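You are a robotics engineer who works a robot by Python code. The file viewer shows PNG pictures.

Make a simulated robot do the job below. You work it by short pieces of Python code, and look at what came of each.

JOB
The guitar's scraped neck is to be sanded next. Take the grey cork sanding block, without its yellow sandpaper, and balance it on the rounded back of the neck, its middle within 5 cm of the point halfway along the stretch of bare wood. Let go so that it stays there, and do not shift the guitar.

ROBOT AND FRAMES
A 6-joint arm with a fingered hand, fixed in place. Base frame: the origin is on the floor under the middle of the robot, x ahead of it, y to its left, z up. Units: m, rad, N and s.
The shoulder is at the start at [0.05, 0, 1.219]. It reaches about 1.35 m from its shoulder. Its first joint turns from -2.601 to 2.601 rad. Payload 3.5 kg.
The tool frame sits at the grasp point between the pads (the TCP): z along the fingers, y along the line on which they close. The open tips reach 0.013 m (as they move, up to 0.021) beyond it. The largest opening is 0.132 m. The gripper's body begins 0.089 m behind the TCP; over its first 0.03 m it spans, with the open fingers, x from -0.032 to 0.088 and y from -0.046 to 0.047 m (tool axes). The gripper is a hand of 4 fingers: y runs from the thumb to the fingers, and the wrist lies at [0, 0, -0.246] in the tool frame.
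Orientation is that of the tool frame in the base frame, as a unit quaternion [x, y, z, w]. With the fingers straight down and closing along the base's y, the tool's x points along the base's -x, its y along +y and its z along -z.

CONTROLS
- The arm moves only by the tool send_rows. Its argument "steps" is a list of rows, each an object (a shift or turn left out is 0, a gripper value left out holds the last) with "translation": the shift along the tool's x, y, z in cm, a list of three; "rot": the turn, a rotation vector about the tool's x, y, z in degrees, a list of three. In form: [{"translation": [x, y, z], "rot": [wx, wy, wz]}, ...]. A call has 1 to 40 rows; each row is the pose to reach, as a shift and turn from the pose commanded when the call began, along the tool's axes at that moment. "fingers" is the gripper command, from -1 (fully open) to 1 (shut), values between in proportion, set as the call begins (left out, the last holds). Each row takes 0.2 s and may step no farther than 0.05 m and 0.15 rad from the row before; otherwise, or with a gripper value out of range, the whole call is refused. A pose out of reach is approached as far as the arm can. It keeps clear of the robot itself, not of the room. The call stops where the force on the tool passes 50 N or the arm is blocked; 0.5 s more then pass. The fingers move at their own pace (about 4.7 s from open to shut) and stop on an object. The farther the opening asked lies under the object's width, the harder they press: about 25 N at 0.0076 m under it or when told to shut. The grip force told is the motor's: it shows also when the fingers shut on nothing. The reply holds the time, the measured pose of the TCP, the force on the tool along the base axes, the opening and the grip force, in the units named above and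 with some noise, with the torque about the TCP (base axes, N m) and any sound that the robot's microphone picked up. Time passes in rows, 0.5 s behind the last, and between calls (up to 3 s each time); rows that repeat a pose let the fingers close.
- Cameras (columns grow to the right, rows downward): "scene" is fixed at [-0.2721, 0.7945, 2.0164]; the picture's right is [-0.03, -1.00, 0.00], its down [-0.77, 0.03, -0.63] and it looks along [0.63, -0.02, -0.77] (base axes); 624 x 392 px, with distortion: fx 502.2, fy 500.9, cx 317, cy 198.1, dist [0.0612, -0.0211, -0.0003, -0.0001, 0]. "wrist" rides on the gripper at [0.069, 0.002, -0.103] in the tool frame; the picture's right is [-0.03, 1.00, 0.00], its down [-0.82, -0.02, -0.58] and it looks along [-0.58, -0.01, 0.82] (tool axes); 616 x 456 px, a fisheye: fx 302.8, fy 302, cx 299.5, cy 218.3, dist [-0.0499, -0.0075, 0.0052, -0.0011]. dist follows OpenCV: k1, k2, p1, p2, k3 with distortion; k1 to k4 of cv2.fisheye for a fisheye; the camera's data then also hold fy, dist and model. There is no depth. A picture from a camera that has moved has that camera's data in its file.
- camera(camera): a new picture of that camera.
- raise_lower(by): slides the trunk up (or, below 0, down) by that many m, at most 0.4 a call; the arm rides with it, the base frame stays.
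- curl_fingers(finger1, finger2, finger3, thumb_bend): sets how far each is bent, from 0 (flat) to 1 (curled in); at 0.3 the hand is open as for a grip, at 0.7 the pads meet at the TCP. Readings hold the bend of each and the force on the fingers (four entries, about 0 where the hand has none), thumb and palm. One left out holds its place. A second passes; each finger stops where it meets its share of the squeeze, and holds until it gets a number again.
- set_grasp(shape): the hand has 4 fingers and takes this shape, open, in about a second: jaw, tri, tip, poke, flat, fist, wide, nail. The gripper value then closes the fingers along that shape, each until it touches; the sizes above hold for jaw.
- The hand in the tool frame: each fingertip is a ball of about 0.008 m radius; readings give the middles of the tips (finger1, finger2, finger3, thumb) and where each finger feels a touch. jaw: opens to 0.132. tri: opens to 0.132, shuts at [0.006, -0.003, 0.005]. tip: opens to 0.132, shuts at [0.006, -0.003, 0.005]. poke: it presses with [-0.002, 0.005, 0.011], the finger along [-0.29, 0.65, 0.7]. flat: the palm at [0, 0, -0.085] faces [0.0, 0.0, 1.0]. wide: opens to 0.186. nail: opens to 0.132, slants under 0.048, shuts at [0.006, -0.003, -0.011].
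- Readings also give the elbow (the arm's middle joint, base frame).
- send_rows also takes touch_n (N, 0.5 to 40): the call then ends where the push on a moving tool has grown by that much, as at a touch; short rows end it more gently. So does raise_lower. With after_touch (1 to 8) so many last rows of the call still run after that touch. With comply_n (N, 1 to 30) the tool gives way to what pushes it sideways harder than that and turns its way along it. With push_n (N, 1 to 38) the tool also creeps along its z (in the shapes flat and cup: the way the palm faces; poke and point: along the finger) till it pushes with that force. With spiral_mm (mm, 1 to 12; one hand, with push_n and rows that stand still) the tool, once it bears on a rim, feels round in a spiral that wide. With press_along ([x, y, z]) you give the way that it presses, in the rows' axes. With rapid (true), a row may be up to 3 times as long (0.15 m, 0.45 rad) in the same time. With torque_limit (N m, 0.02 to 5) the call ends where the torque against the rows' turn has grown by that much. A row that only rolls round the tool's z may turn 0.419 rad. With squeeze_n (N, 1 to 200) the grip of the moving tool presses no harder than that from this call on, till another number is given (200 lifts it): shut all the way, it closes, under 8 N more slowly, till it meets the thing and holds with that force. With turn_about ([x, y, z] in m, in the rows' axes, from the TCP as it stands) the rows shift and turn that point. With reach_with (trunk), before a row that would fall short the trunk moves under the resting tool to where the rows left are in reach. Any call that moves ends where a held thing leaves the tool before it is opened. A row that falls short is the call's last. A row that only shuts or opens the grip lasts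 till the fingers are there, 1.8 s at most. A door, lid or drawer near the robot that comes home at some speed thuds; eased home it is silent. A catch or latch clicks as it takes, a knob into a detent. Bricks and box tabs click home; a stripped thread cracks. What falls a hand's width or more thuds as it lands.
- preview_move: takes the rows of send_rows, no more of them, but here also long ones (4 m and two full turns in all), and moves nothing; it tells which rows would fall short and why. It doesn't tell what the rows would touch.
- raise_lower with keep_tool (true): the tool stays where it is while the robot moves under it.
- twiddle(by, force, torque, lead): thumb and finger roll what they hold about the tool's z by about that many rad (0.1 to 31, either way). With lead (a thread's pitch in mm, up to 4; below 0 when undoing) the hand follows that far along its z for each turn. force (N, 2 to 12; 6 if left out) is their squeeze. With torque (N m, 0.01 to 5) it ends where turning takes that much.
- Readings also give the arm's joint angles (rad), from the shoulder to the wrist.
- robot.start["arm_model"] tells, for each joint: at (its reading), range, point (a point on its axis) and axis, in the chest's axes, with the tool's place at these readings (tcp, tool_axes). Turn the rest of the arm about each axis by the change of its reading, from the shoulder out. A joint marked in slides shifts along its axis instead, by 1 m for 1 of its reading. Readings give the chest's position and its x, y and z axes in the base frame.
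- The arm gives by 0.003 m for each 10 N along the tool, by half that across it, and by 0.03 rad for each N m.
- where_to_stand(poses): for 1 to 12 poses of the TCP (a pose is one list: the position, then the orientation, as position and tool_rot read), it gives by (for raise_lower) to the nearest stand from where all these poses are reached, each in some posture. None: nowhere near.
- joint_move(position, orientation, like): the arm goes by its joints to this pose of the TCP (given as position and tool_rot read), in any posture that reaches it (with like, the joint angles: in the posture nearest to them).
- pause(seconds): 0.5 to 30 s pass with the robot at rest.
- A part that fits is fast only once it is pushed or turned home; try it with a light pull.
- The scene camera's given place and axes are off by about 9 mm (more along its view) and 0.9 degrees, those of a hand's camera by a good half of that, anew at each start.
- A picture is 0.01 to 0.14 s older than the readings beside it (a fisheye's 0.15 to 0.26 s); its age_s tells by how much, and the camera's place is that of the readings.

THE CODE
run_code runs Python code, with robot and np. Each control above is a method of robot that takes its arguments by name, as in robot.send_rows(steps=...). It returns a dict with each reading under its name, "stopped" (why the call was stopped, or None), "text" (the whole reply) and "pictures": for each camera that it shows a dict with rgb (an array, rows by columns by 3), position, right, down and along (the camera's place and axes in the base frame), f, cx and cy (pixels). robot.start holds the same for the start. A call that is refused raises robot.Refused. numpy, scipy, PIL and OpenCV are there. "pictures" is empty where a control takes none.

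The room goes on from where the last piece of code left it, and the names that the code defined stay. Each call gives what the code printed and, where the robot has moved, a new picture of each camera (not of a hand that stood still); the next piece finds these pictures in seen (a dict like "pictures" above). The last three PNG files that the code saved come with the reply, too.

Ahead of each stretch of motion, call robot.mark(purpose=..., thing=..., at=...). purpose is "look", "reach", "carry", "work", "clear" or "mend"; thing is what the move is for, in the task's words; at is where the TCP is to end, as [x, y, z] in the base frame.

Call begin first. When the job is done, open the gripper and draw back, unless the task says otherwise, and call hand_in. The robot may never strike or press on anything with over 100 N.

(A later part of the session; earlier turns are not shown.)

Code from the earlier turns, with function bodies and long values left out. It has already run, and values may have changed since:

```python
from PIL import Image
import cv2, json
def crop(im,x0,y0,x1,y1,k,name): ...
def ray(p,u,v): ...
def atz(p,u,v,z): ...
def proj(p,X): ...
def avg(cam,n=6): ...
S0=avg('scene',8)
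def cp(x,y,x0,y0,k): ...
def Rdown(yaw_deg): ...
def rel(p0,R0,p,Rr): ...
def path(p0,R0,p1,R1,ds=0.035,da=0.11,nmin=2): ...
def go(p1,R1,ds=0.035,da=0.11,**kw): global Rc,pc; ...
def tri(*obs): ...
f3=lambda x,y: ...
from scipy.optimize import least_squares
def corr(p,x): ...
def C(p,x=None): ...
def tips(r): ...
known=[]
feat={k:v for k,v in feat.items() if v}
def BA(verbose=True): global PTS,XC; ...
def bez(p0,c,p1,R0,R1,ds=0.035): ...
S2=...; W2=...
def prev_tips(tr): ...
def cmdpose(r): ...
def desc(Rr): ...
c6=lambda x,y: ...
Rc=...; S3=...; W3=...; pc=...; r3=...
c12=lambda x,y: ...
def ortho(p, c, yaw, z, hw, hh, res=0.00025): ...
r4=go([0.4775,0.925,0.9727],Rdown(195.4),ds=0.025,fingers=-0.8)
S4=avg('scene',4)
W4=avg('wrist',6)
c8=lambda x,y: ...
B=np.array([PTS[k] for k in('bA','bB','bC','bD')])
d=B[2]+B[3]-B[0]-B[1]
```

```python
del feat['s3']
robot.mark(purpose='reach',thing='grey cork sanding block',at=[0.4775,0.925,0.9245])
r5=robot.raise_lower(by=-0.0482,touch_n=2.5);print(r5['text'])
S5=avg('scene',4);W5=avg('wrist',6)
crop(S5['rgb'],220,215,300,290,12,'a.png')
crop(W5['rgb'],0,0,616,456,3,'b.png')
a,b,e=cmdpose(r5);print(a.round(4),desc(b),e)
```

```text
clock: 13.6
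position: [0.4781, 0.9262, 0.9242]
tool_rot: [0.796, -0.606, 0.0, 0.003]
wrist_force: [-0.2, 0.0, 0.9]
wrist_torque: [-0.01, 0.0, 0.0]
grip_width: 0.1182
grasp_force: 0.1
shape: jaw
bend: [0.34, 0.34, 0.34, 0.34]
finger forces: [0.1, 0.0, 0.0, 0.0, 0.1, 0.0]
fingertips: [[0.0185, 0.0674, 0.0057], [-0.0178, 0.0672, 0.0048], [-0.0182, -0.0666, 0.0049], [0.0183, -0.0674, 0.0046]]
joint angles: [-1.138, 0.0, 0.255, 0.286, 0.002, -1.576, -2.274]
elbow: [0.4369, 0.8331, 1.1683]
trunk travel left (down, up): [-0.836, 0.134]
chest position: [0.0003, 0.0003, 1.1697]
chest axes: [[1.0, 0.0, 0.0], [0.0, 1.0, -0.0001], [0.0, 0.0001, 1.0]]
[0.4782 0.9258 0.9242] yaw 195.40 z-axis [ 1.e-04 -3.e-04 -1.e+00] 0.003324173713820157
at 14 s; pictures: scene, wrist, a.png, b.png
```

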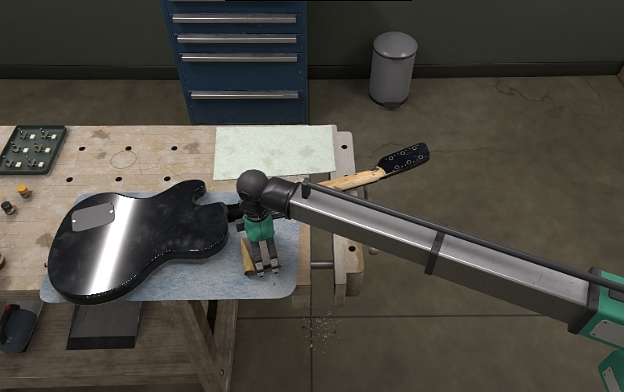

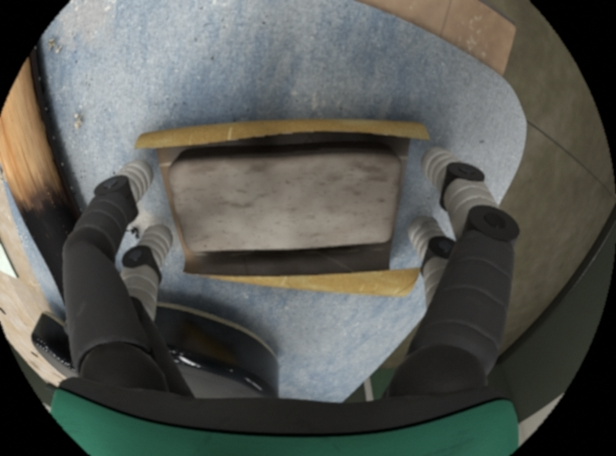

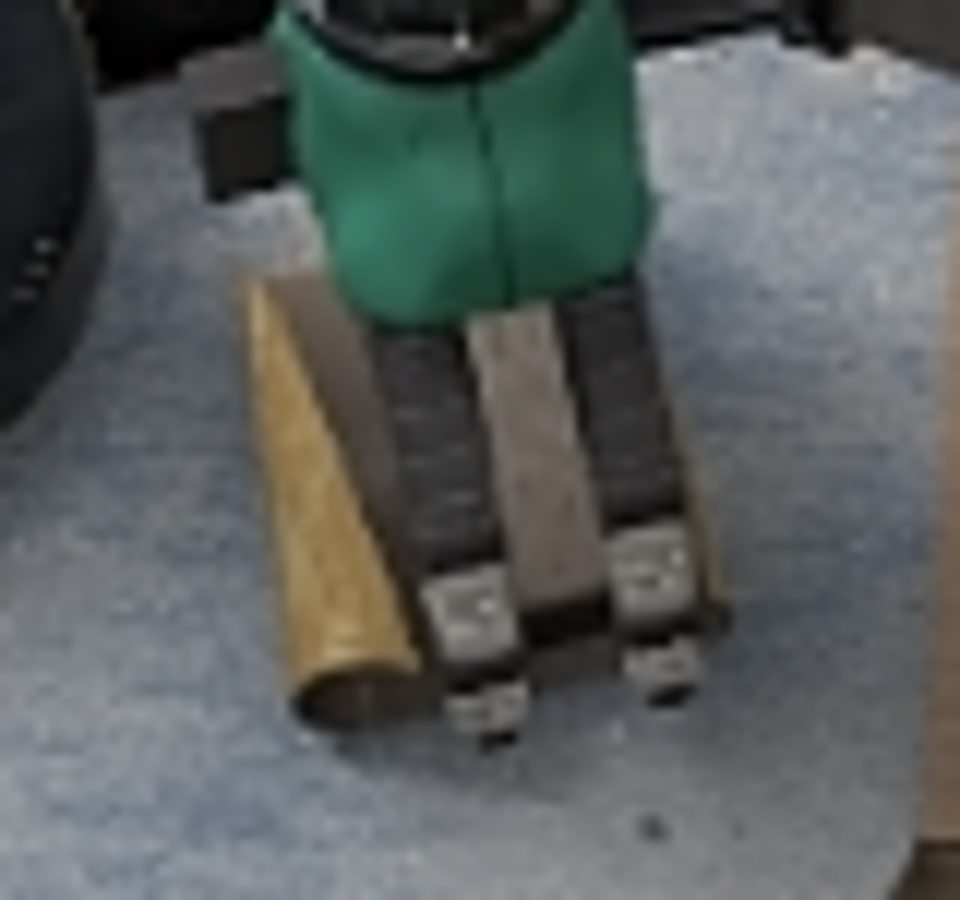

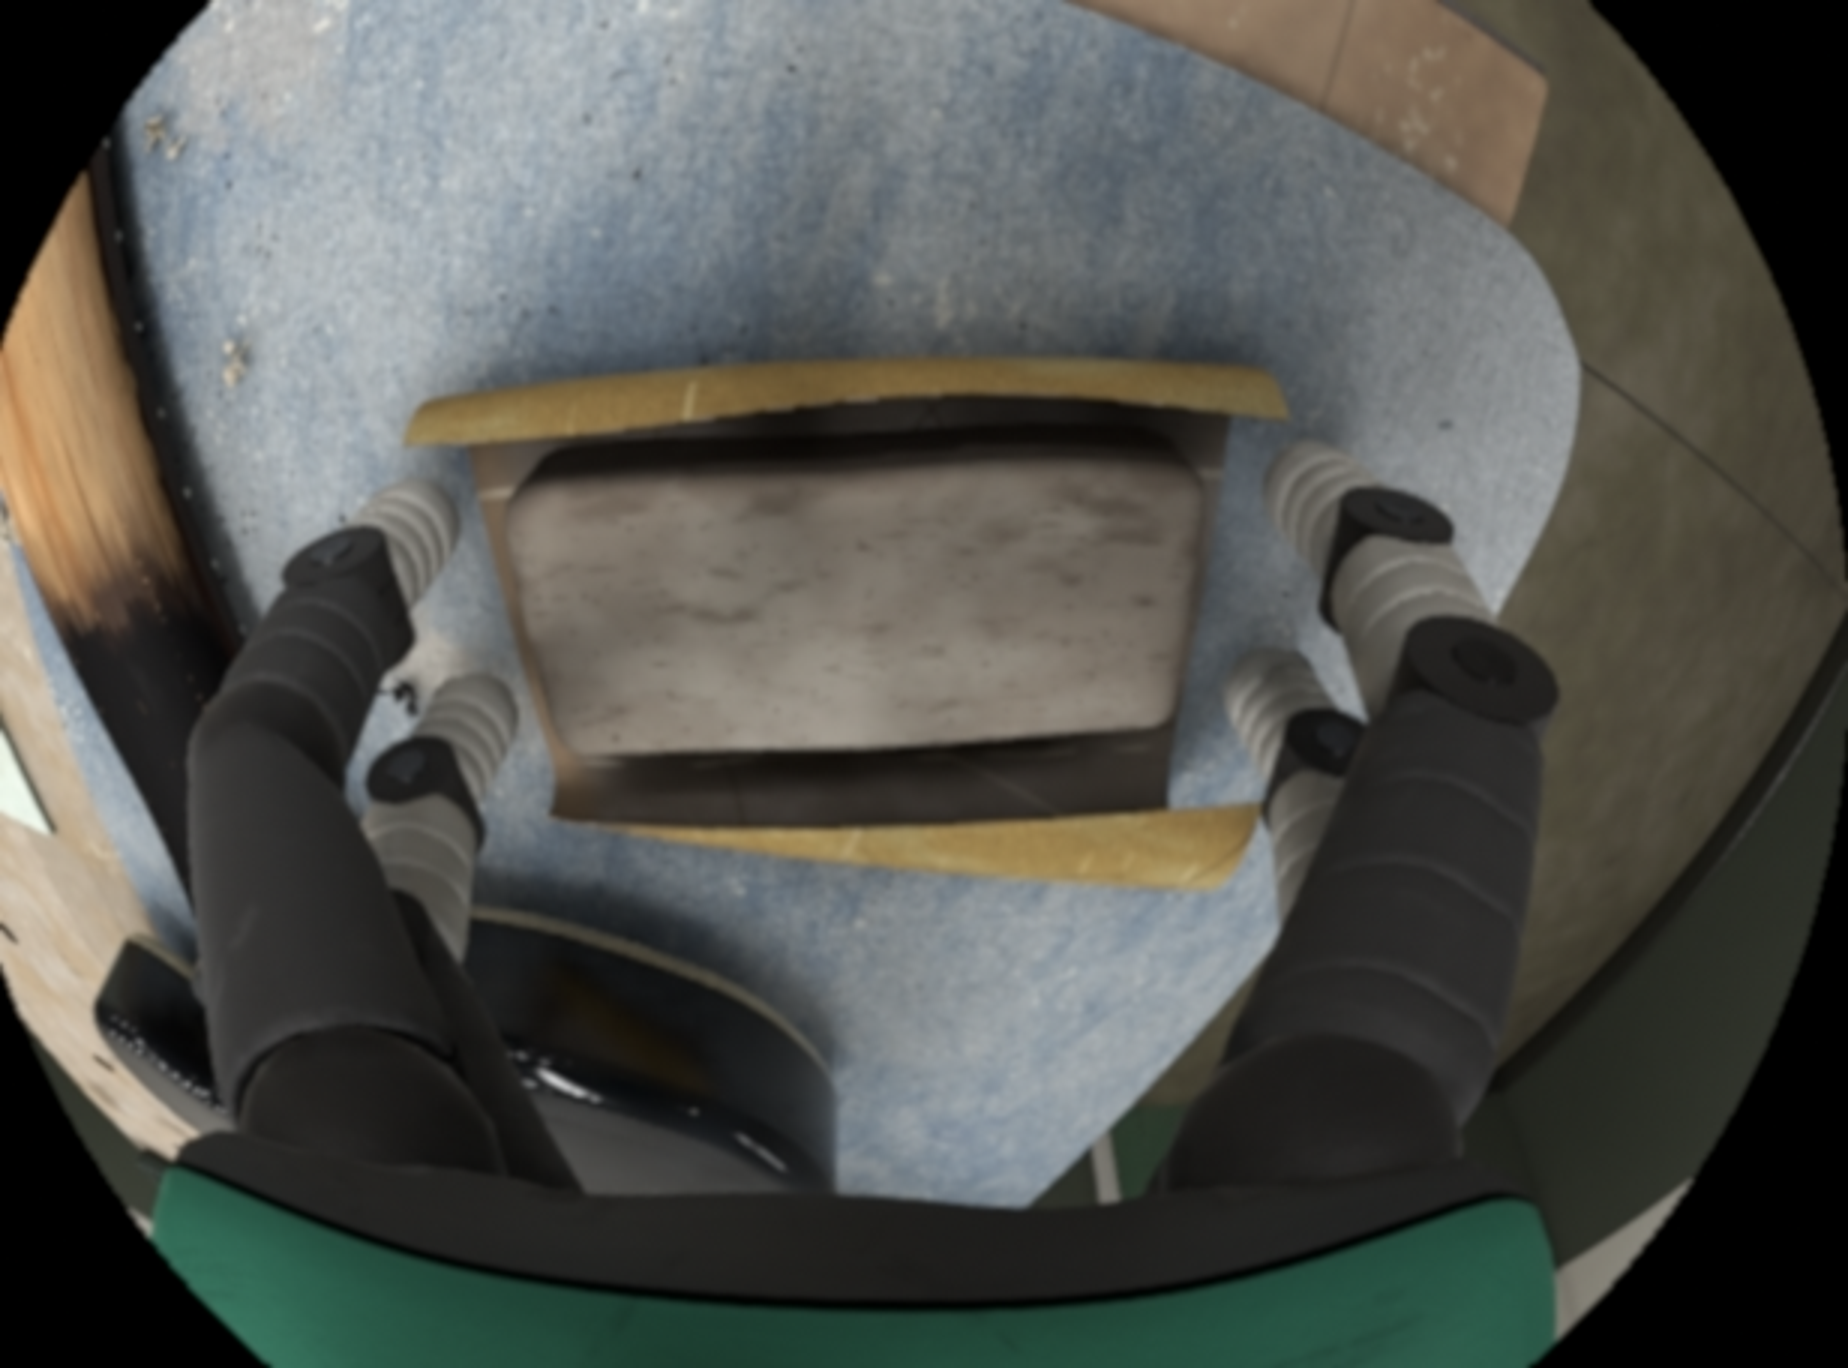

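```python
pc=a.copy()
feat['m2'].append((W5,f3(402,693)));feat['pR1'].append((W5,f3(403,444),1));feat['pR2'].append((W5,f3(1291,420),1));feat['pR3'].append((W5,f3(688,419),1))
feat['s1'].append((W5,f3(1143,601)));feat['s2'].append((W5,f3(727,618)));feat['s4'].append((W5,f3(637,174)));feat['s5'].append((W5,f3(1322,109)));feat['corner'].append((W5,f3(1549,80)))
feat['bA'].append((W5,f3(566,757),2));feat['bB'].append((W5,f3(500,492),2));feat['bC'].append((W5,f3(1204,468),2));feat['bD'].append((W5,f3(1168,724),2))
BA(False)
for k in ('bA','bB','bC','bD','s1','s2','pR1','pR2','pR3','pL2','m2','s4'): print(k,Rc.inv().apply(PTS[k]-pc).round(4))
p1=pc+Rc.apply([0.0012,0.0003,0])
robot.mark(purpose='reach',thing='grey cork sanding block',at=p1.tolist())
r6=robot.send_rows(steps=[rel(pc,Rc,p1,Rc)]*5,fingers=1,squeeze_n=8);pc=p1;print(r6['text'])
S6=avg('scene',4);W6=avg('wrist',6)
crop(S6['rgb'],220,215,300,290,12,'a.png')
crop(W6['rgb'],0,0,616,456,3,'b.png')
```

```text
bA [-0.0222 -0.0482 -0.0026]
bB [ 0.0249 -0.0468 -0.0009]
bC [ 0.0237  0.0493 -0.0005]
bD [-0.021   0.05   -0.0004]
s1 [ 0.0041  0.0416 -0.0028]
s2 [ 0.0041 -0.0164 -0.0035]
pR1 [ 0.0351 -0.0586 -0.0041]
pR2 [ 0.0326  0.0587 -0.0046]
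pR3 [ 0.0342 -0.0173 -0.0062]
pL2 [-0.0295  0.0648 -0.0122]
m2 [-0.0212 -0.0886  0.0155]
s4 [ 0.0645 -0.0263  0.0157]
clock: 15.1
position: [0.4787, 0.9234, 0.9243]
tool_rot: [0.796, -0.606, 0.0, 0.003]
wrist_force: [0.1, -0.2, -0.3]
mean force: [0.23, 0.04, 0.09]
wrist_torque: [0.01, 0.04, 0.02]
grip_width: 0.0983
grasp_force: 7.5
shape: jaw
bend: [0.42, 0.41, 0.4, 0.4]
finger forces: [4.4, 4.7, 5.7, 0.0, 3.2, 0.0]
fingertips: [[0.0185, 0.0539, 0.0062], [-0.018, 0.0555, 0.0066], [-0.0184, -0.0579, 0.0043], [0.0177, -0.0576, 0.006]]
touch: [[0.0175, 0.0485, 0.0061], [-0.018, 0.0503, 0.0066], [-0.0189, -0.0517, 0.0053], [0.0175, -0.0504, 0.0052]]
joint angles: [-1.136, 0.0, 0.255, 0.284, 0.002, -1.576, -2.274]
elbow: [0.437, 0.8326, 1.1717]
joints allow a turn about the tool's z of: [5.236, -0.698]
trunk travel left (down, up): [-0.836, 0.134]
chest position: [0.0003, 0.0002, 1.1698]
chest axes: [[1.0, 0.0, 0.0], [0.0, 1.0, 0.0], [0.0, 0.0, 1.0]]
at 15 s; pictures: scene, wrist, a.png, b.png
```

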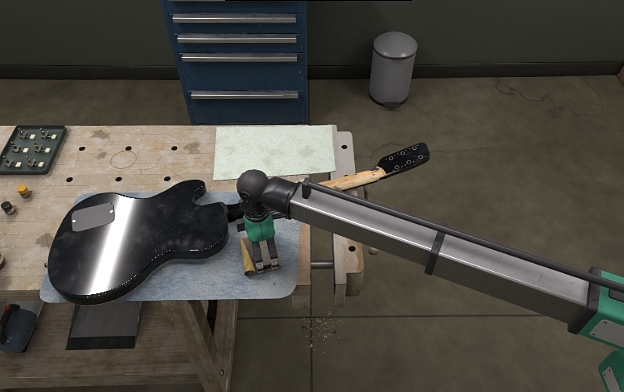

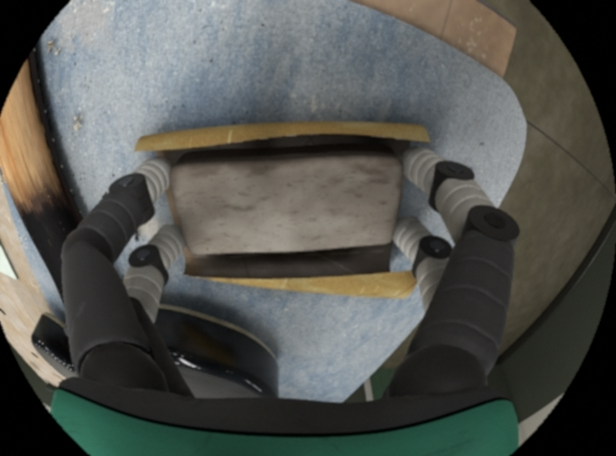

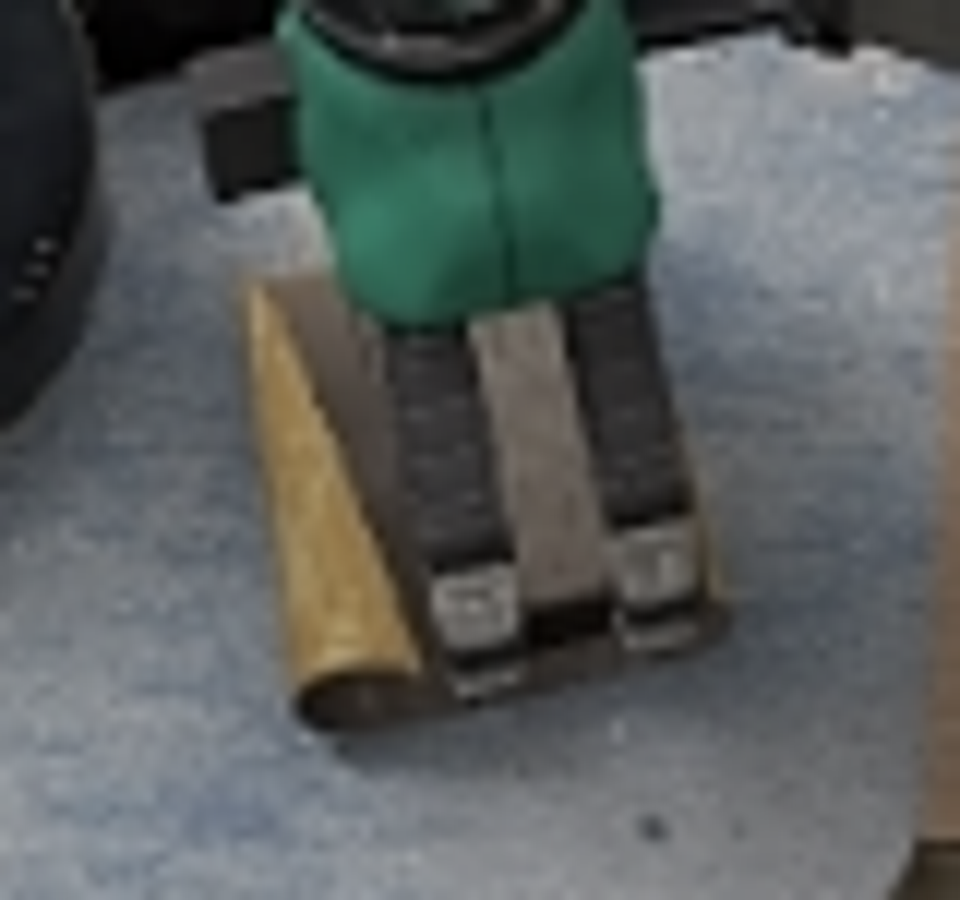

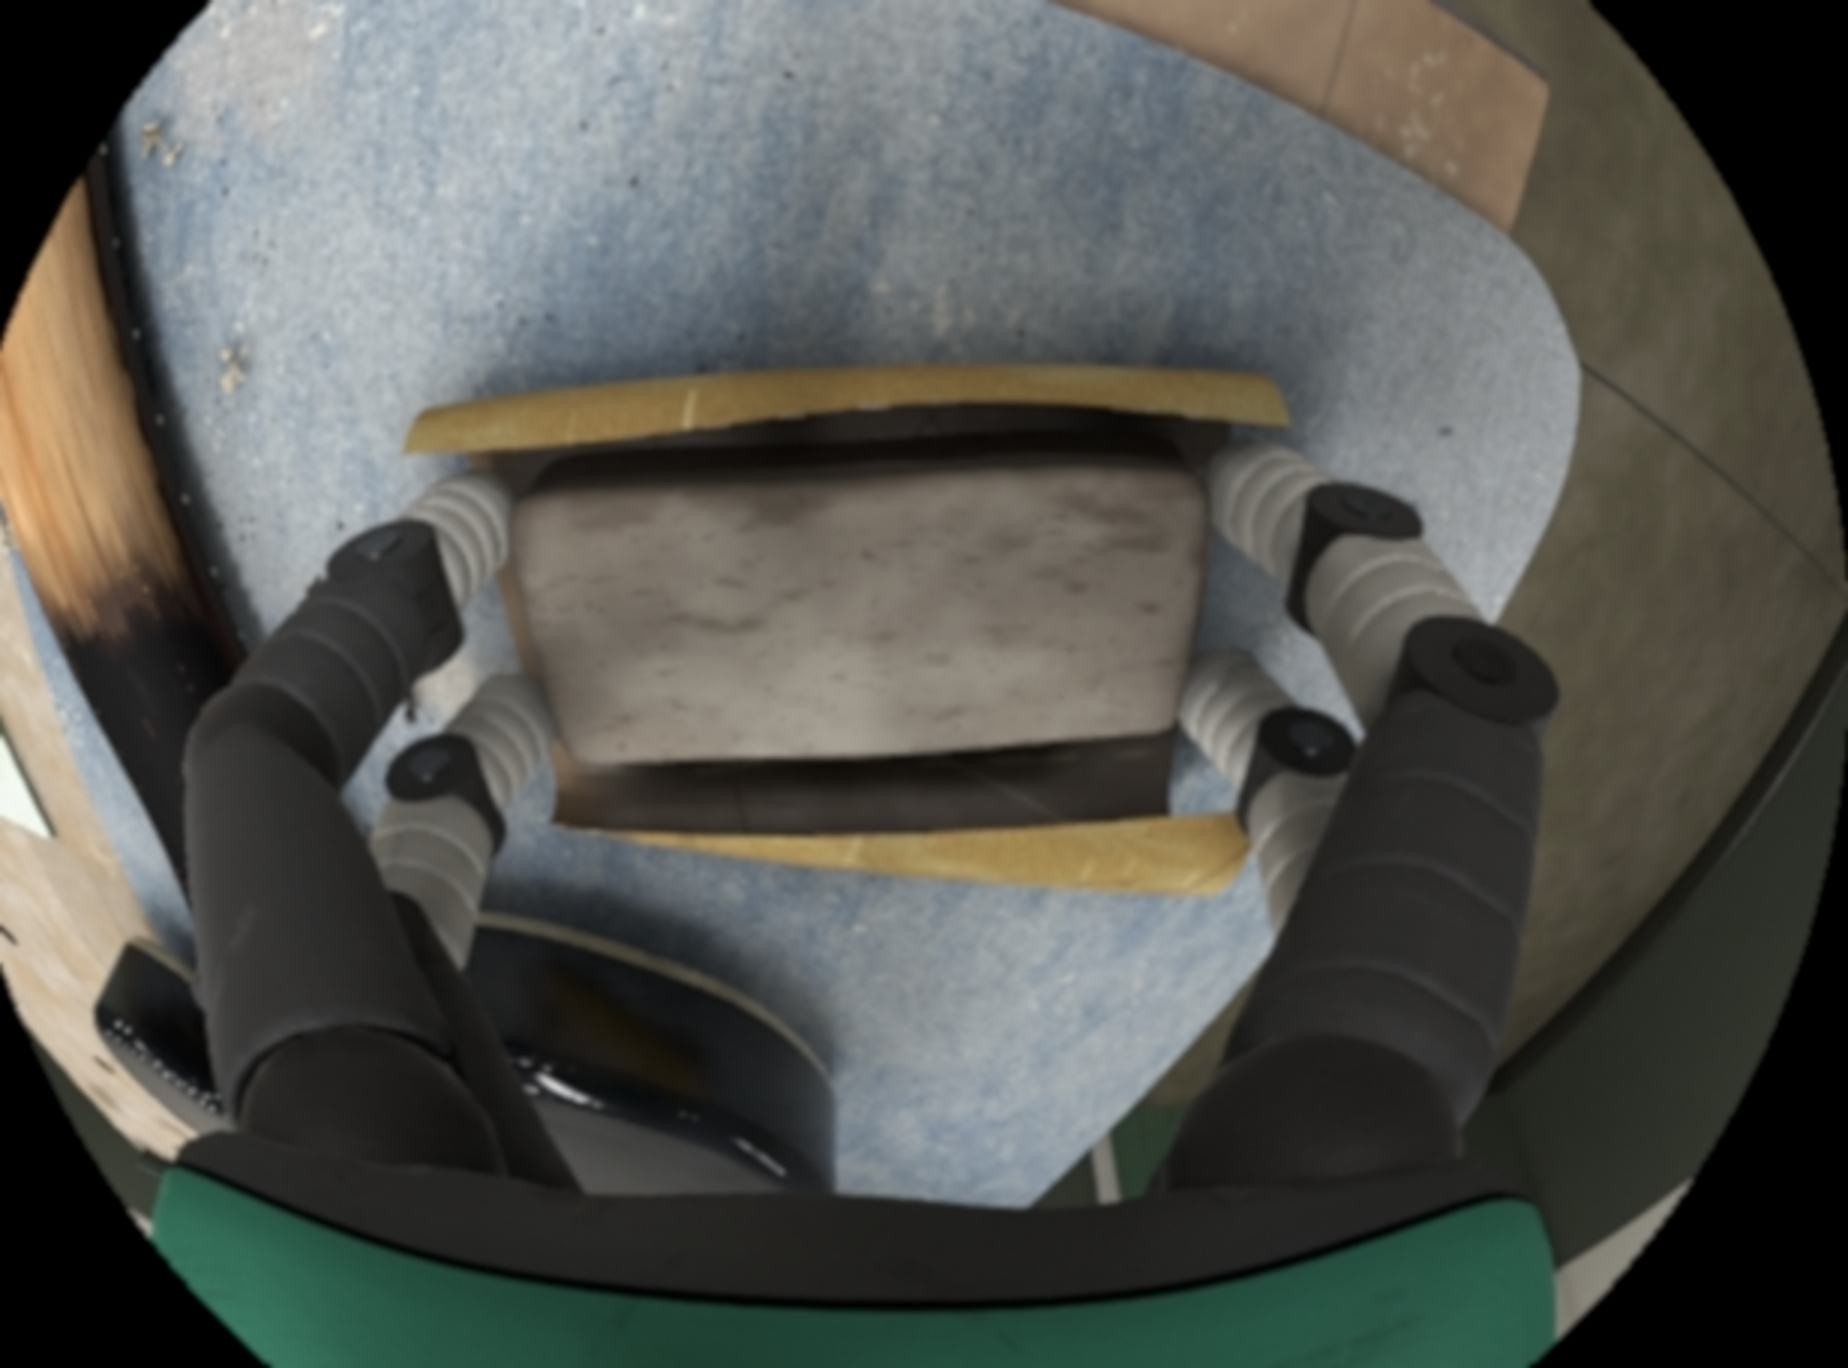

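```python
far=[(S2,c6(*q)) for q in [(380,463),(500,433),(640,392),(760,361),(900,326),(1000,302)]]+[(W3,f3(*q)) for q in [(78,230),(100,330),(135,450),(185,580),(225,670)]]+[(W4,f3(*q)) for q in [(92,180),(108,290),(140,420),(170,505)]]+[(W5,f3(*q)) for q in [(10,500),(50,600)]]+[(W2,f3(*q)) for q in [(520,1035),(620,1105),(740,1180)]]
near=[(S2,c6(*q)) for q in [(380,553),(500,520),(640,480),(800,436),(950,394),(1050,366)]]+[(W3,f3(*q)) for q in [(200,60),(215,170),(240,300),(272,420),(303,520)]]+[(W4,f3(*q)) for q in [(228,30),(240,150),(265,280),(300,420)]]+[(W5,f3(*q)) for q in [(90,200),(110,320),(150,460),(185,560)]]+[(W2,f3(*q)) for q in [(600,1000),(700,1072),(800,1135),(880,1190)]]
O=np.array([0.68,0.77,0.92]);ang=np.radians(18);U=np.array([np.cos(ang),np.sin(ang),0]);D=np.array([np.sin(ang),-np.cos(ang),0]);Z=np.array([0,0,1.])
ss=np.linspace(-0.25,0.25,101)
def surf(m,s_,th):
    s_=np.asarray(s_)[:,None]
    return O+s_*D+(m[0]+m[1]*s_+(m[2]+m[3]*s_)*np.cos(th))*U+(m[4]+m[5]*s_+(m[6]+m[7]*s_)*np.sin(th))*Z
def ldist(m,th,o,d):
    A,Bq=surf(m,[-0.2,0.2],th);n=np.cross(Bq-A,d);n/=np.linalg.norm(n)
    return (A-o)@n
def nres(m):
    out=[]
    for p,uv in near:
        o,d=ray(C(p),*uv);out.append(ldist(m,np.pi,o,d))
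    for p,uv in far:
        o,d=ray(C(p),*uv);out.append(max(ldist(m,th,o,d) for th in np.linspace(0,np.pi,31)))
    out+= [(m[3]+0.014)*0.05,(m[7]+0.005)*0.05]
    return np.array(out)*1000
sol=least_squares(nres,[0,0,0.025,-0.01,0,0,0.018,0],x_scale=0.01);m=sol.x;print(m.round(4),sol.fun.round(1))
print(surf(m,[-0.19,0,0.19],np.pi/2))
cr=surf(m,np.linspace(-.25,.25,501),np.pi/2);uv=proj(C(S2),cr)
for q in ((340,490),(1090,292)):
    i=np.argmin(np.abs(uv[:,0]-c6(*q)[0]));print(i/1000-.25,cr[i],(uv[i]+.5-[200,120])*6)
```

```text
[ 0.0069  0.023   0.0245 -0.0072 -0.0025 -0.0122  0.0124 -0.0005] [-0.5 -0.3 -0.6 -0.3 -0.3 -0.3  0.7  1.   0.6  0.2 -0.7  0.1  0.1  0.4
  0.1  0.2 -0.2  0.  -0.2 -0.7  0.1  1.7 -1.   0.6  1.2 -0.9 -0.8 -0.1
  0.9 -0.8 -0.1  0.3  0.7  0.5 -0.6 -0.8 -0.7  0.   0.   0.6  0.1  0.2
 -0.4  0.3  0.2]
[[0.62367964 0.95147823 0.93229962]
 [0.68655434 0.77212964 0.92987113]
 [0.74942905 0.59278104 0.92744263]]
-0.184 [0.62566515 0.94581459 0.93222293] [340.39564508 501.98551716]
0.195 [0.75108365 0.58806134 0.92737872] [1089.27765602  301.0981518 ]
at 15 s; pictures: none, as the robot has not moved
```

```python
robot.mark(purpose='carry',thing='grey cork sanding block',at=[float(pc[0]),float(pc[1]),0.974])
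r7=robot.raise_lower(by=0.05);print(r7['text'])
S7=avg('scene',4);W7=avg('wrist',6)
crop(S7['rgb'],220,215,300,290,12,'a.png')
crop(W7['rgb'],0,0,616,456,3,'b.png')
a,b,e=cmdpose(r7);print(a.round(4),desc(b),e)
```

```text
clock: 16.2
position: [0.4781, 0.9239, 0.9746]
tool_rot: [0.796, -0.606, 0.0, 0.003]
wrist_force: [1.1, 0.7, 0.1]
wrist_torque: [-0.01, 0.01, -0.02]
grip_width: 0.0961
grasp_force: 7.8
shape: jaw
bend: [0.42, 0.42, 0.4, 0.41]
finger forces: [7.1, 7.3, 8.4, 0.0, 5.9, 0.0]
fingertips: [[0.0185, 0.0539, 0.0062], [-0.0181, 0.0551, 0.0053], [-0.0184, -0.0579, 0.0043], [0.0177, -0.0576, 0.006]]
touch: [[0.0183, 0.0473, 0.005], [-0.018, 0.0495, 0.0048], [-0.0187, -0.0531, 0.0054], [0.0173, -0.0511, 0.0036]]
joint angles: [-1.136, 0.0, 0.255, 0.284, 0.002, -1.576, -2.274]
elbow: [0.4386, 0.8327, 1.218]
trunk travel left (down, up): [-0.886, 0.084]
chest position: [0.0014, 0.0003, 1.221]
chest axes: [[1.0, 0.0, 0.0], [0.0, 1.0, -0.0001], [0.0, 0.0001, 1.0]]
[0.4779 0.9239 0.9742] yaw 195.40 z-axis [ 1.e-04 -3.e-04 -1.e+00] 0.0036229007841962276
at 16 s; pictures: scene, wrist, a.png, b.png
```

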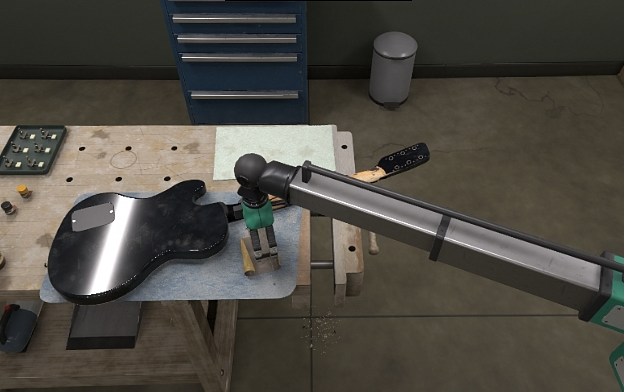

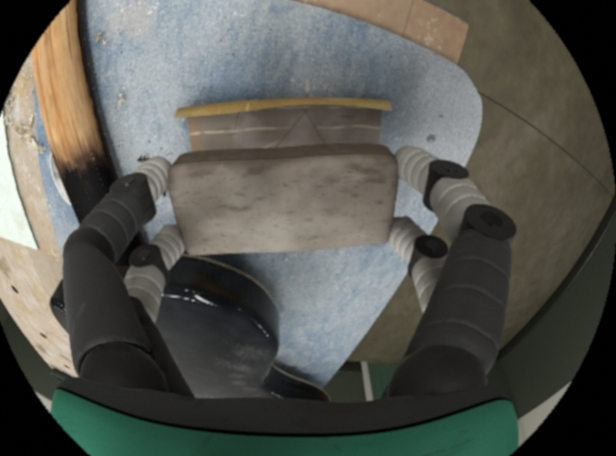

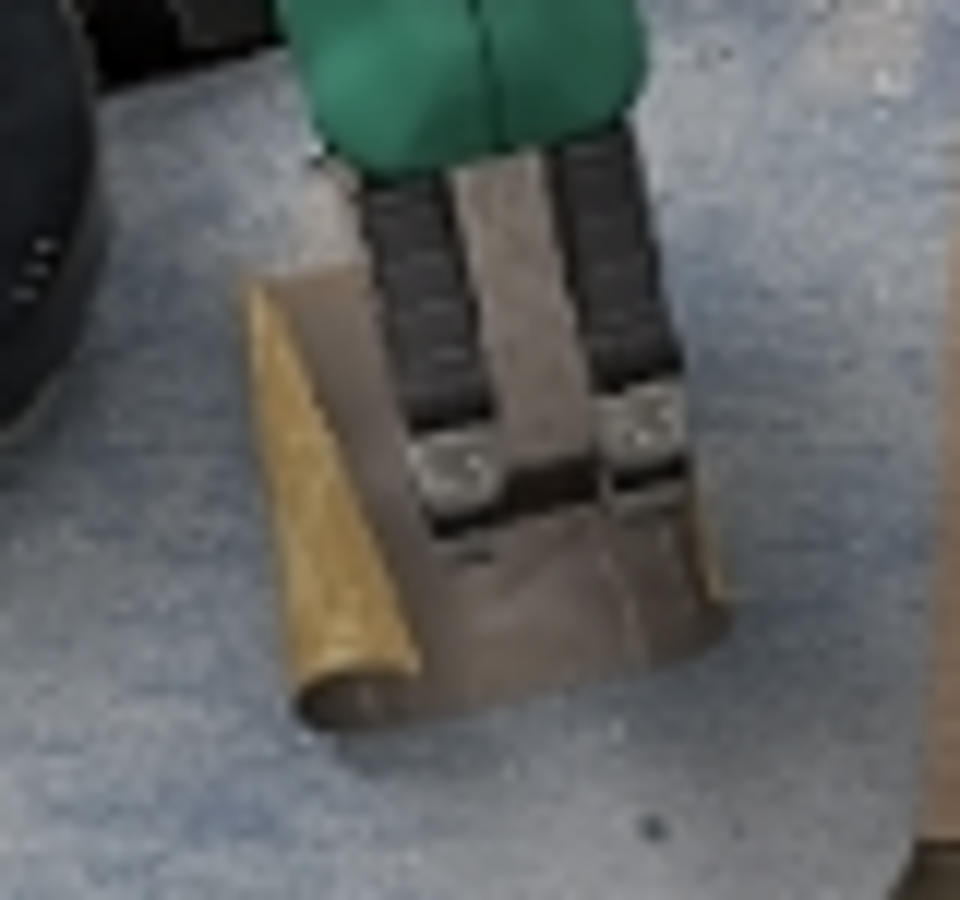

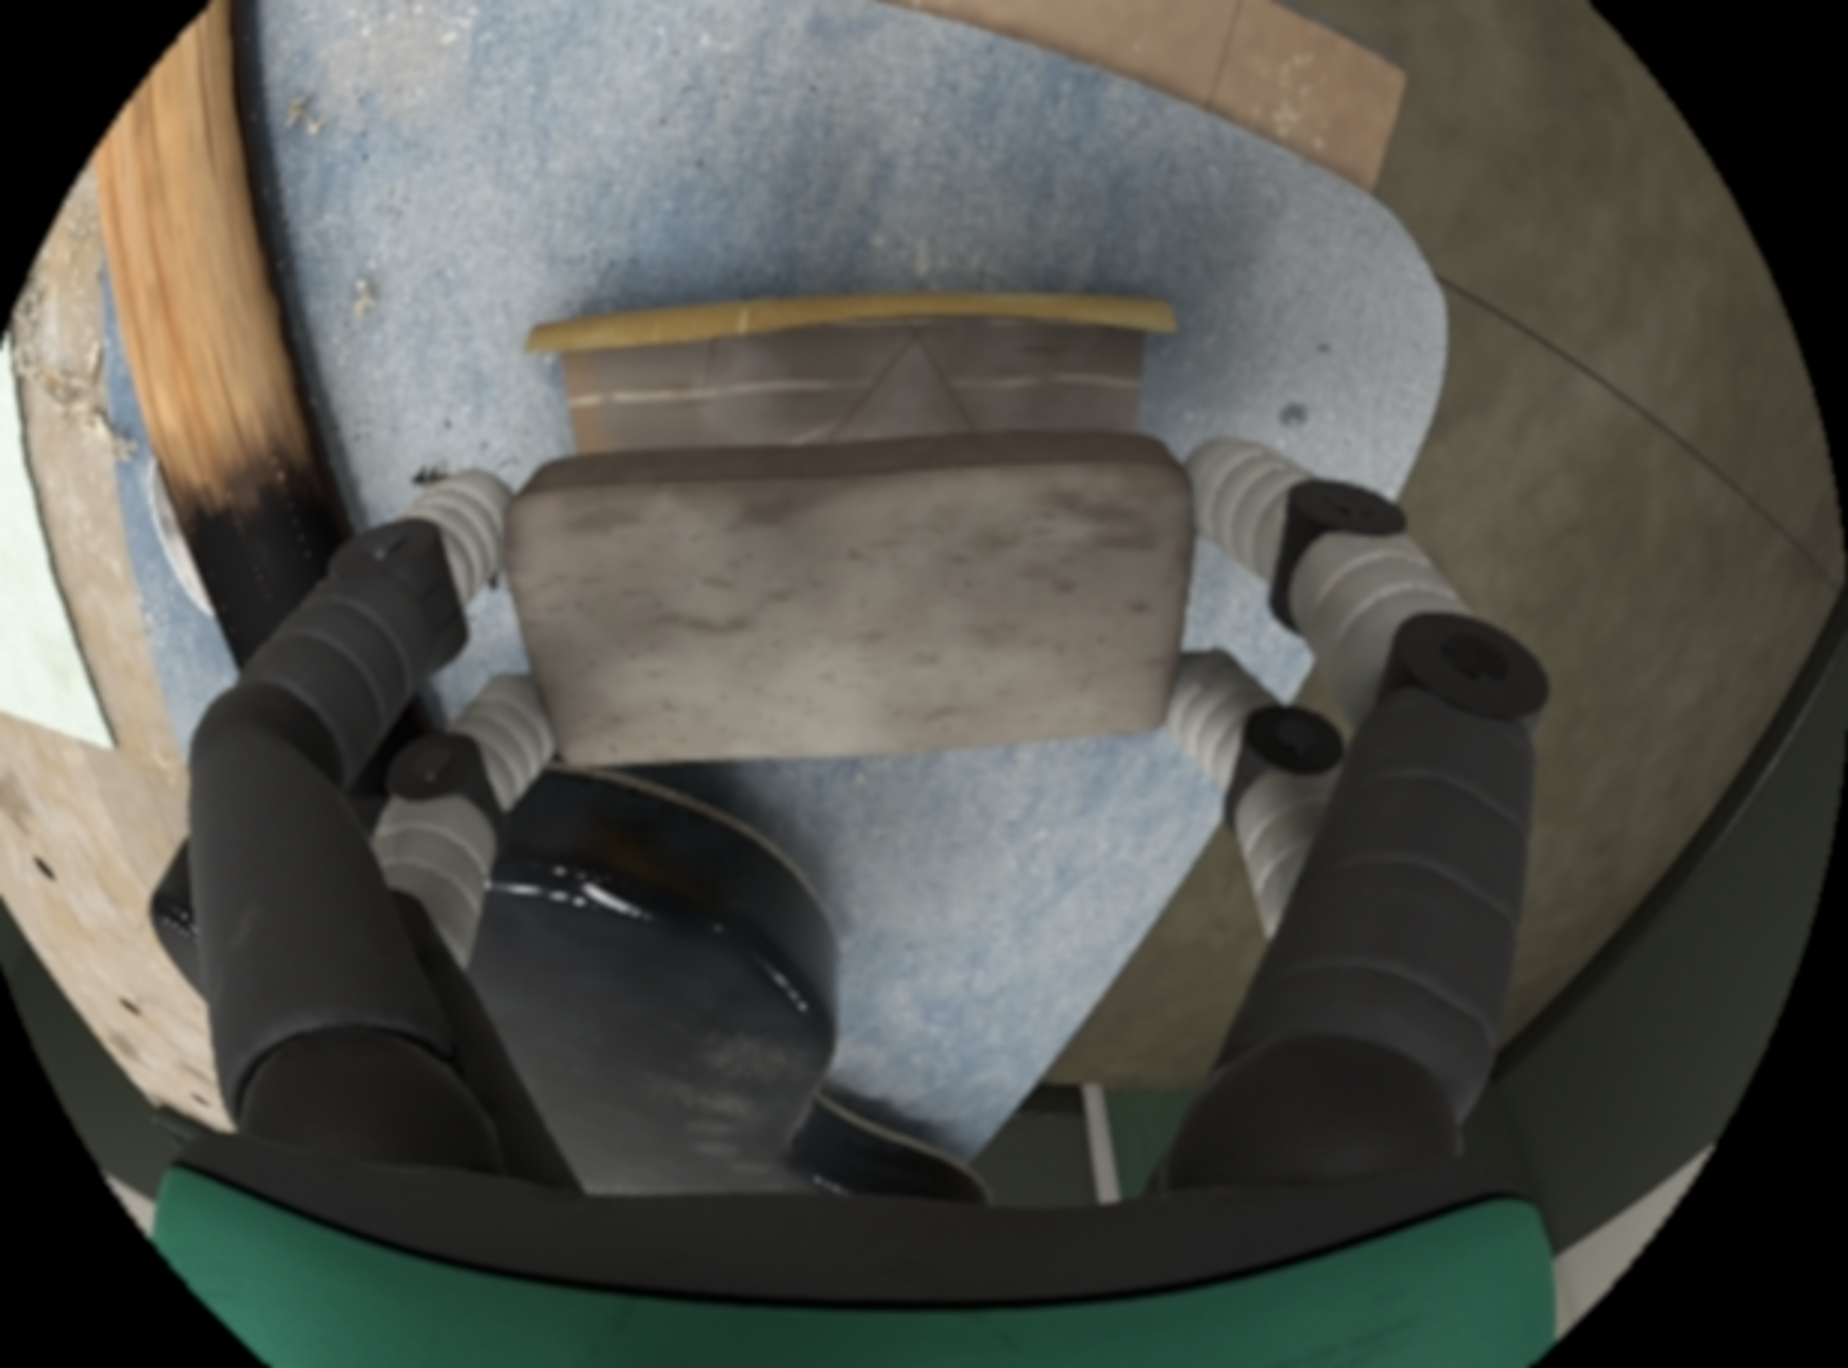

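```python
pc=a.copy();Rc=b
p1=np.array([0.6865,0.7665,0.9744]);R1=Rdown(199.3)
P=path(pc,Rc,p1,R1,ds=0.028)
rows=[rel(pc,Rc,*x) for x in P]
t=robot.preview_move(steps=rows)['text'];print(t)
if t.startswith('every'):
    robot.mark(purpose='carry',thing='grey cork sanding block',at=p1.tolist())
    r8=robot.send_rows(steps=rows);pc,Rc=P[-1];print(r8['text'])
    S8=avg('scene',4);W8=avg('wrist',8)
    crop(S8['rgb'],270,130,370,220,12,'a.png')
    crop(W8['rgb'],0,0,616,456,3,'b.png')
    Image.fromarray(ortho(W8,pc,199.3,0.918,0.09,0.2,res=0.0003)).save('c.png')
    a,b,e=cmdpose(r8);print(a.round(4),desc(b),e)
```

```text
every row is in reach
fingertips at the last pose, as now bent (base frame): [[0.642, 0.732, 0.969], [0.629, 0.765, 0.97], [0.735, 0.803, 0.97], [0.746, 0.768, 0.969]]
clock: 19.0
position: [0.6859, 0.7655, 0.9738]
tool_rot: [0.814, -0.58, -0.001, 0.0]
wrist_force: [0.0, 0.0, -0.5]
wrist_torque: [-0.03, -0.02, -0.03]
grip_width: 0.0961
grasp_force: 8.0
shape: jaw
bend: [0.42, 0.42, 0.4, 0.41]
finger forces: [6.8, 7.4, 8.3, 0.0, 5.8, 0.0]
fingertips: [[0.0182, 0.0535, 0.0048], [-0.0181, 0.0551, 0.0053], [-0.0184, -0.0579, 0.0043], [0.0177, -0.0576, 0.006]]
touch: [[0.0178, 0.0482, 0.0047], [-0.0186, 0.0488, 0.0047], [-0.0189, -0.0533, 0.0047], [0.0181, -0.0509, 0.0038]]
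joint angles: [-0.878, 0.0, 0.244, 0.272, 0.0, -1.571, -2.597]
elbow: [0.6215, 0.6889, 1.2207]
joints allow a turn about the tool's z of: [5.585, -0.349]
trunk travel left (down, up): [-0.886, 0.084]
chest position: [0.0014, 0.0002, 1.2209]
chest axes: [[1.0, -0.0001, 0.0], [0.0001, 1.0, 0.0], [0.0, 0.0, 1.0]]
[0.6864 0.7664 0.9746] yaw 199.30 z-axis [-1.e-04  3.e-04 -1.e+00] 0.003570849818089152
at 19 s; pictures: scene, wrist, a.png, b.png, c.png
```

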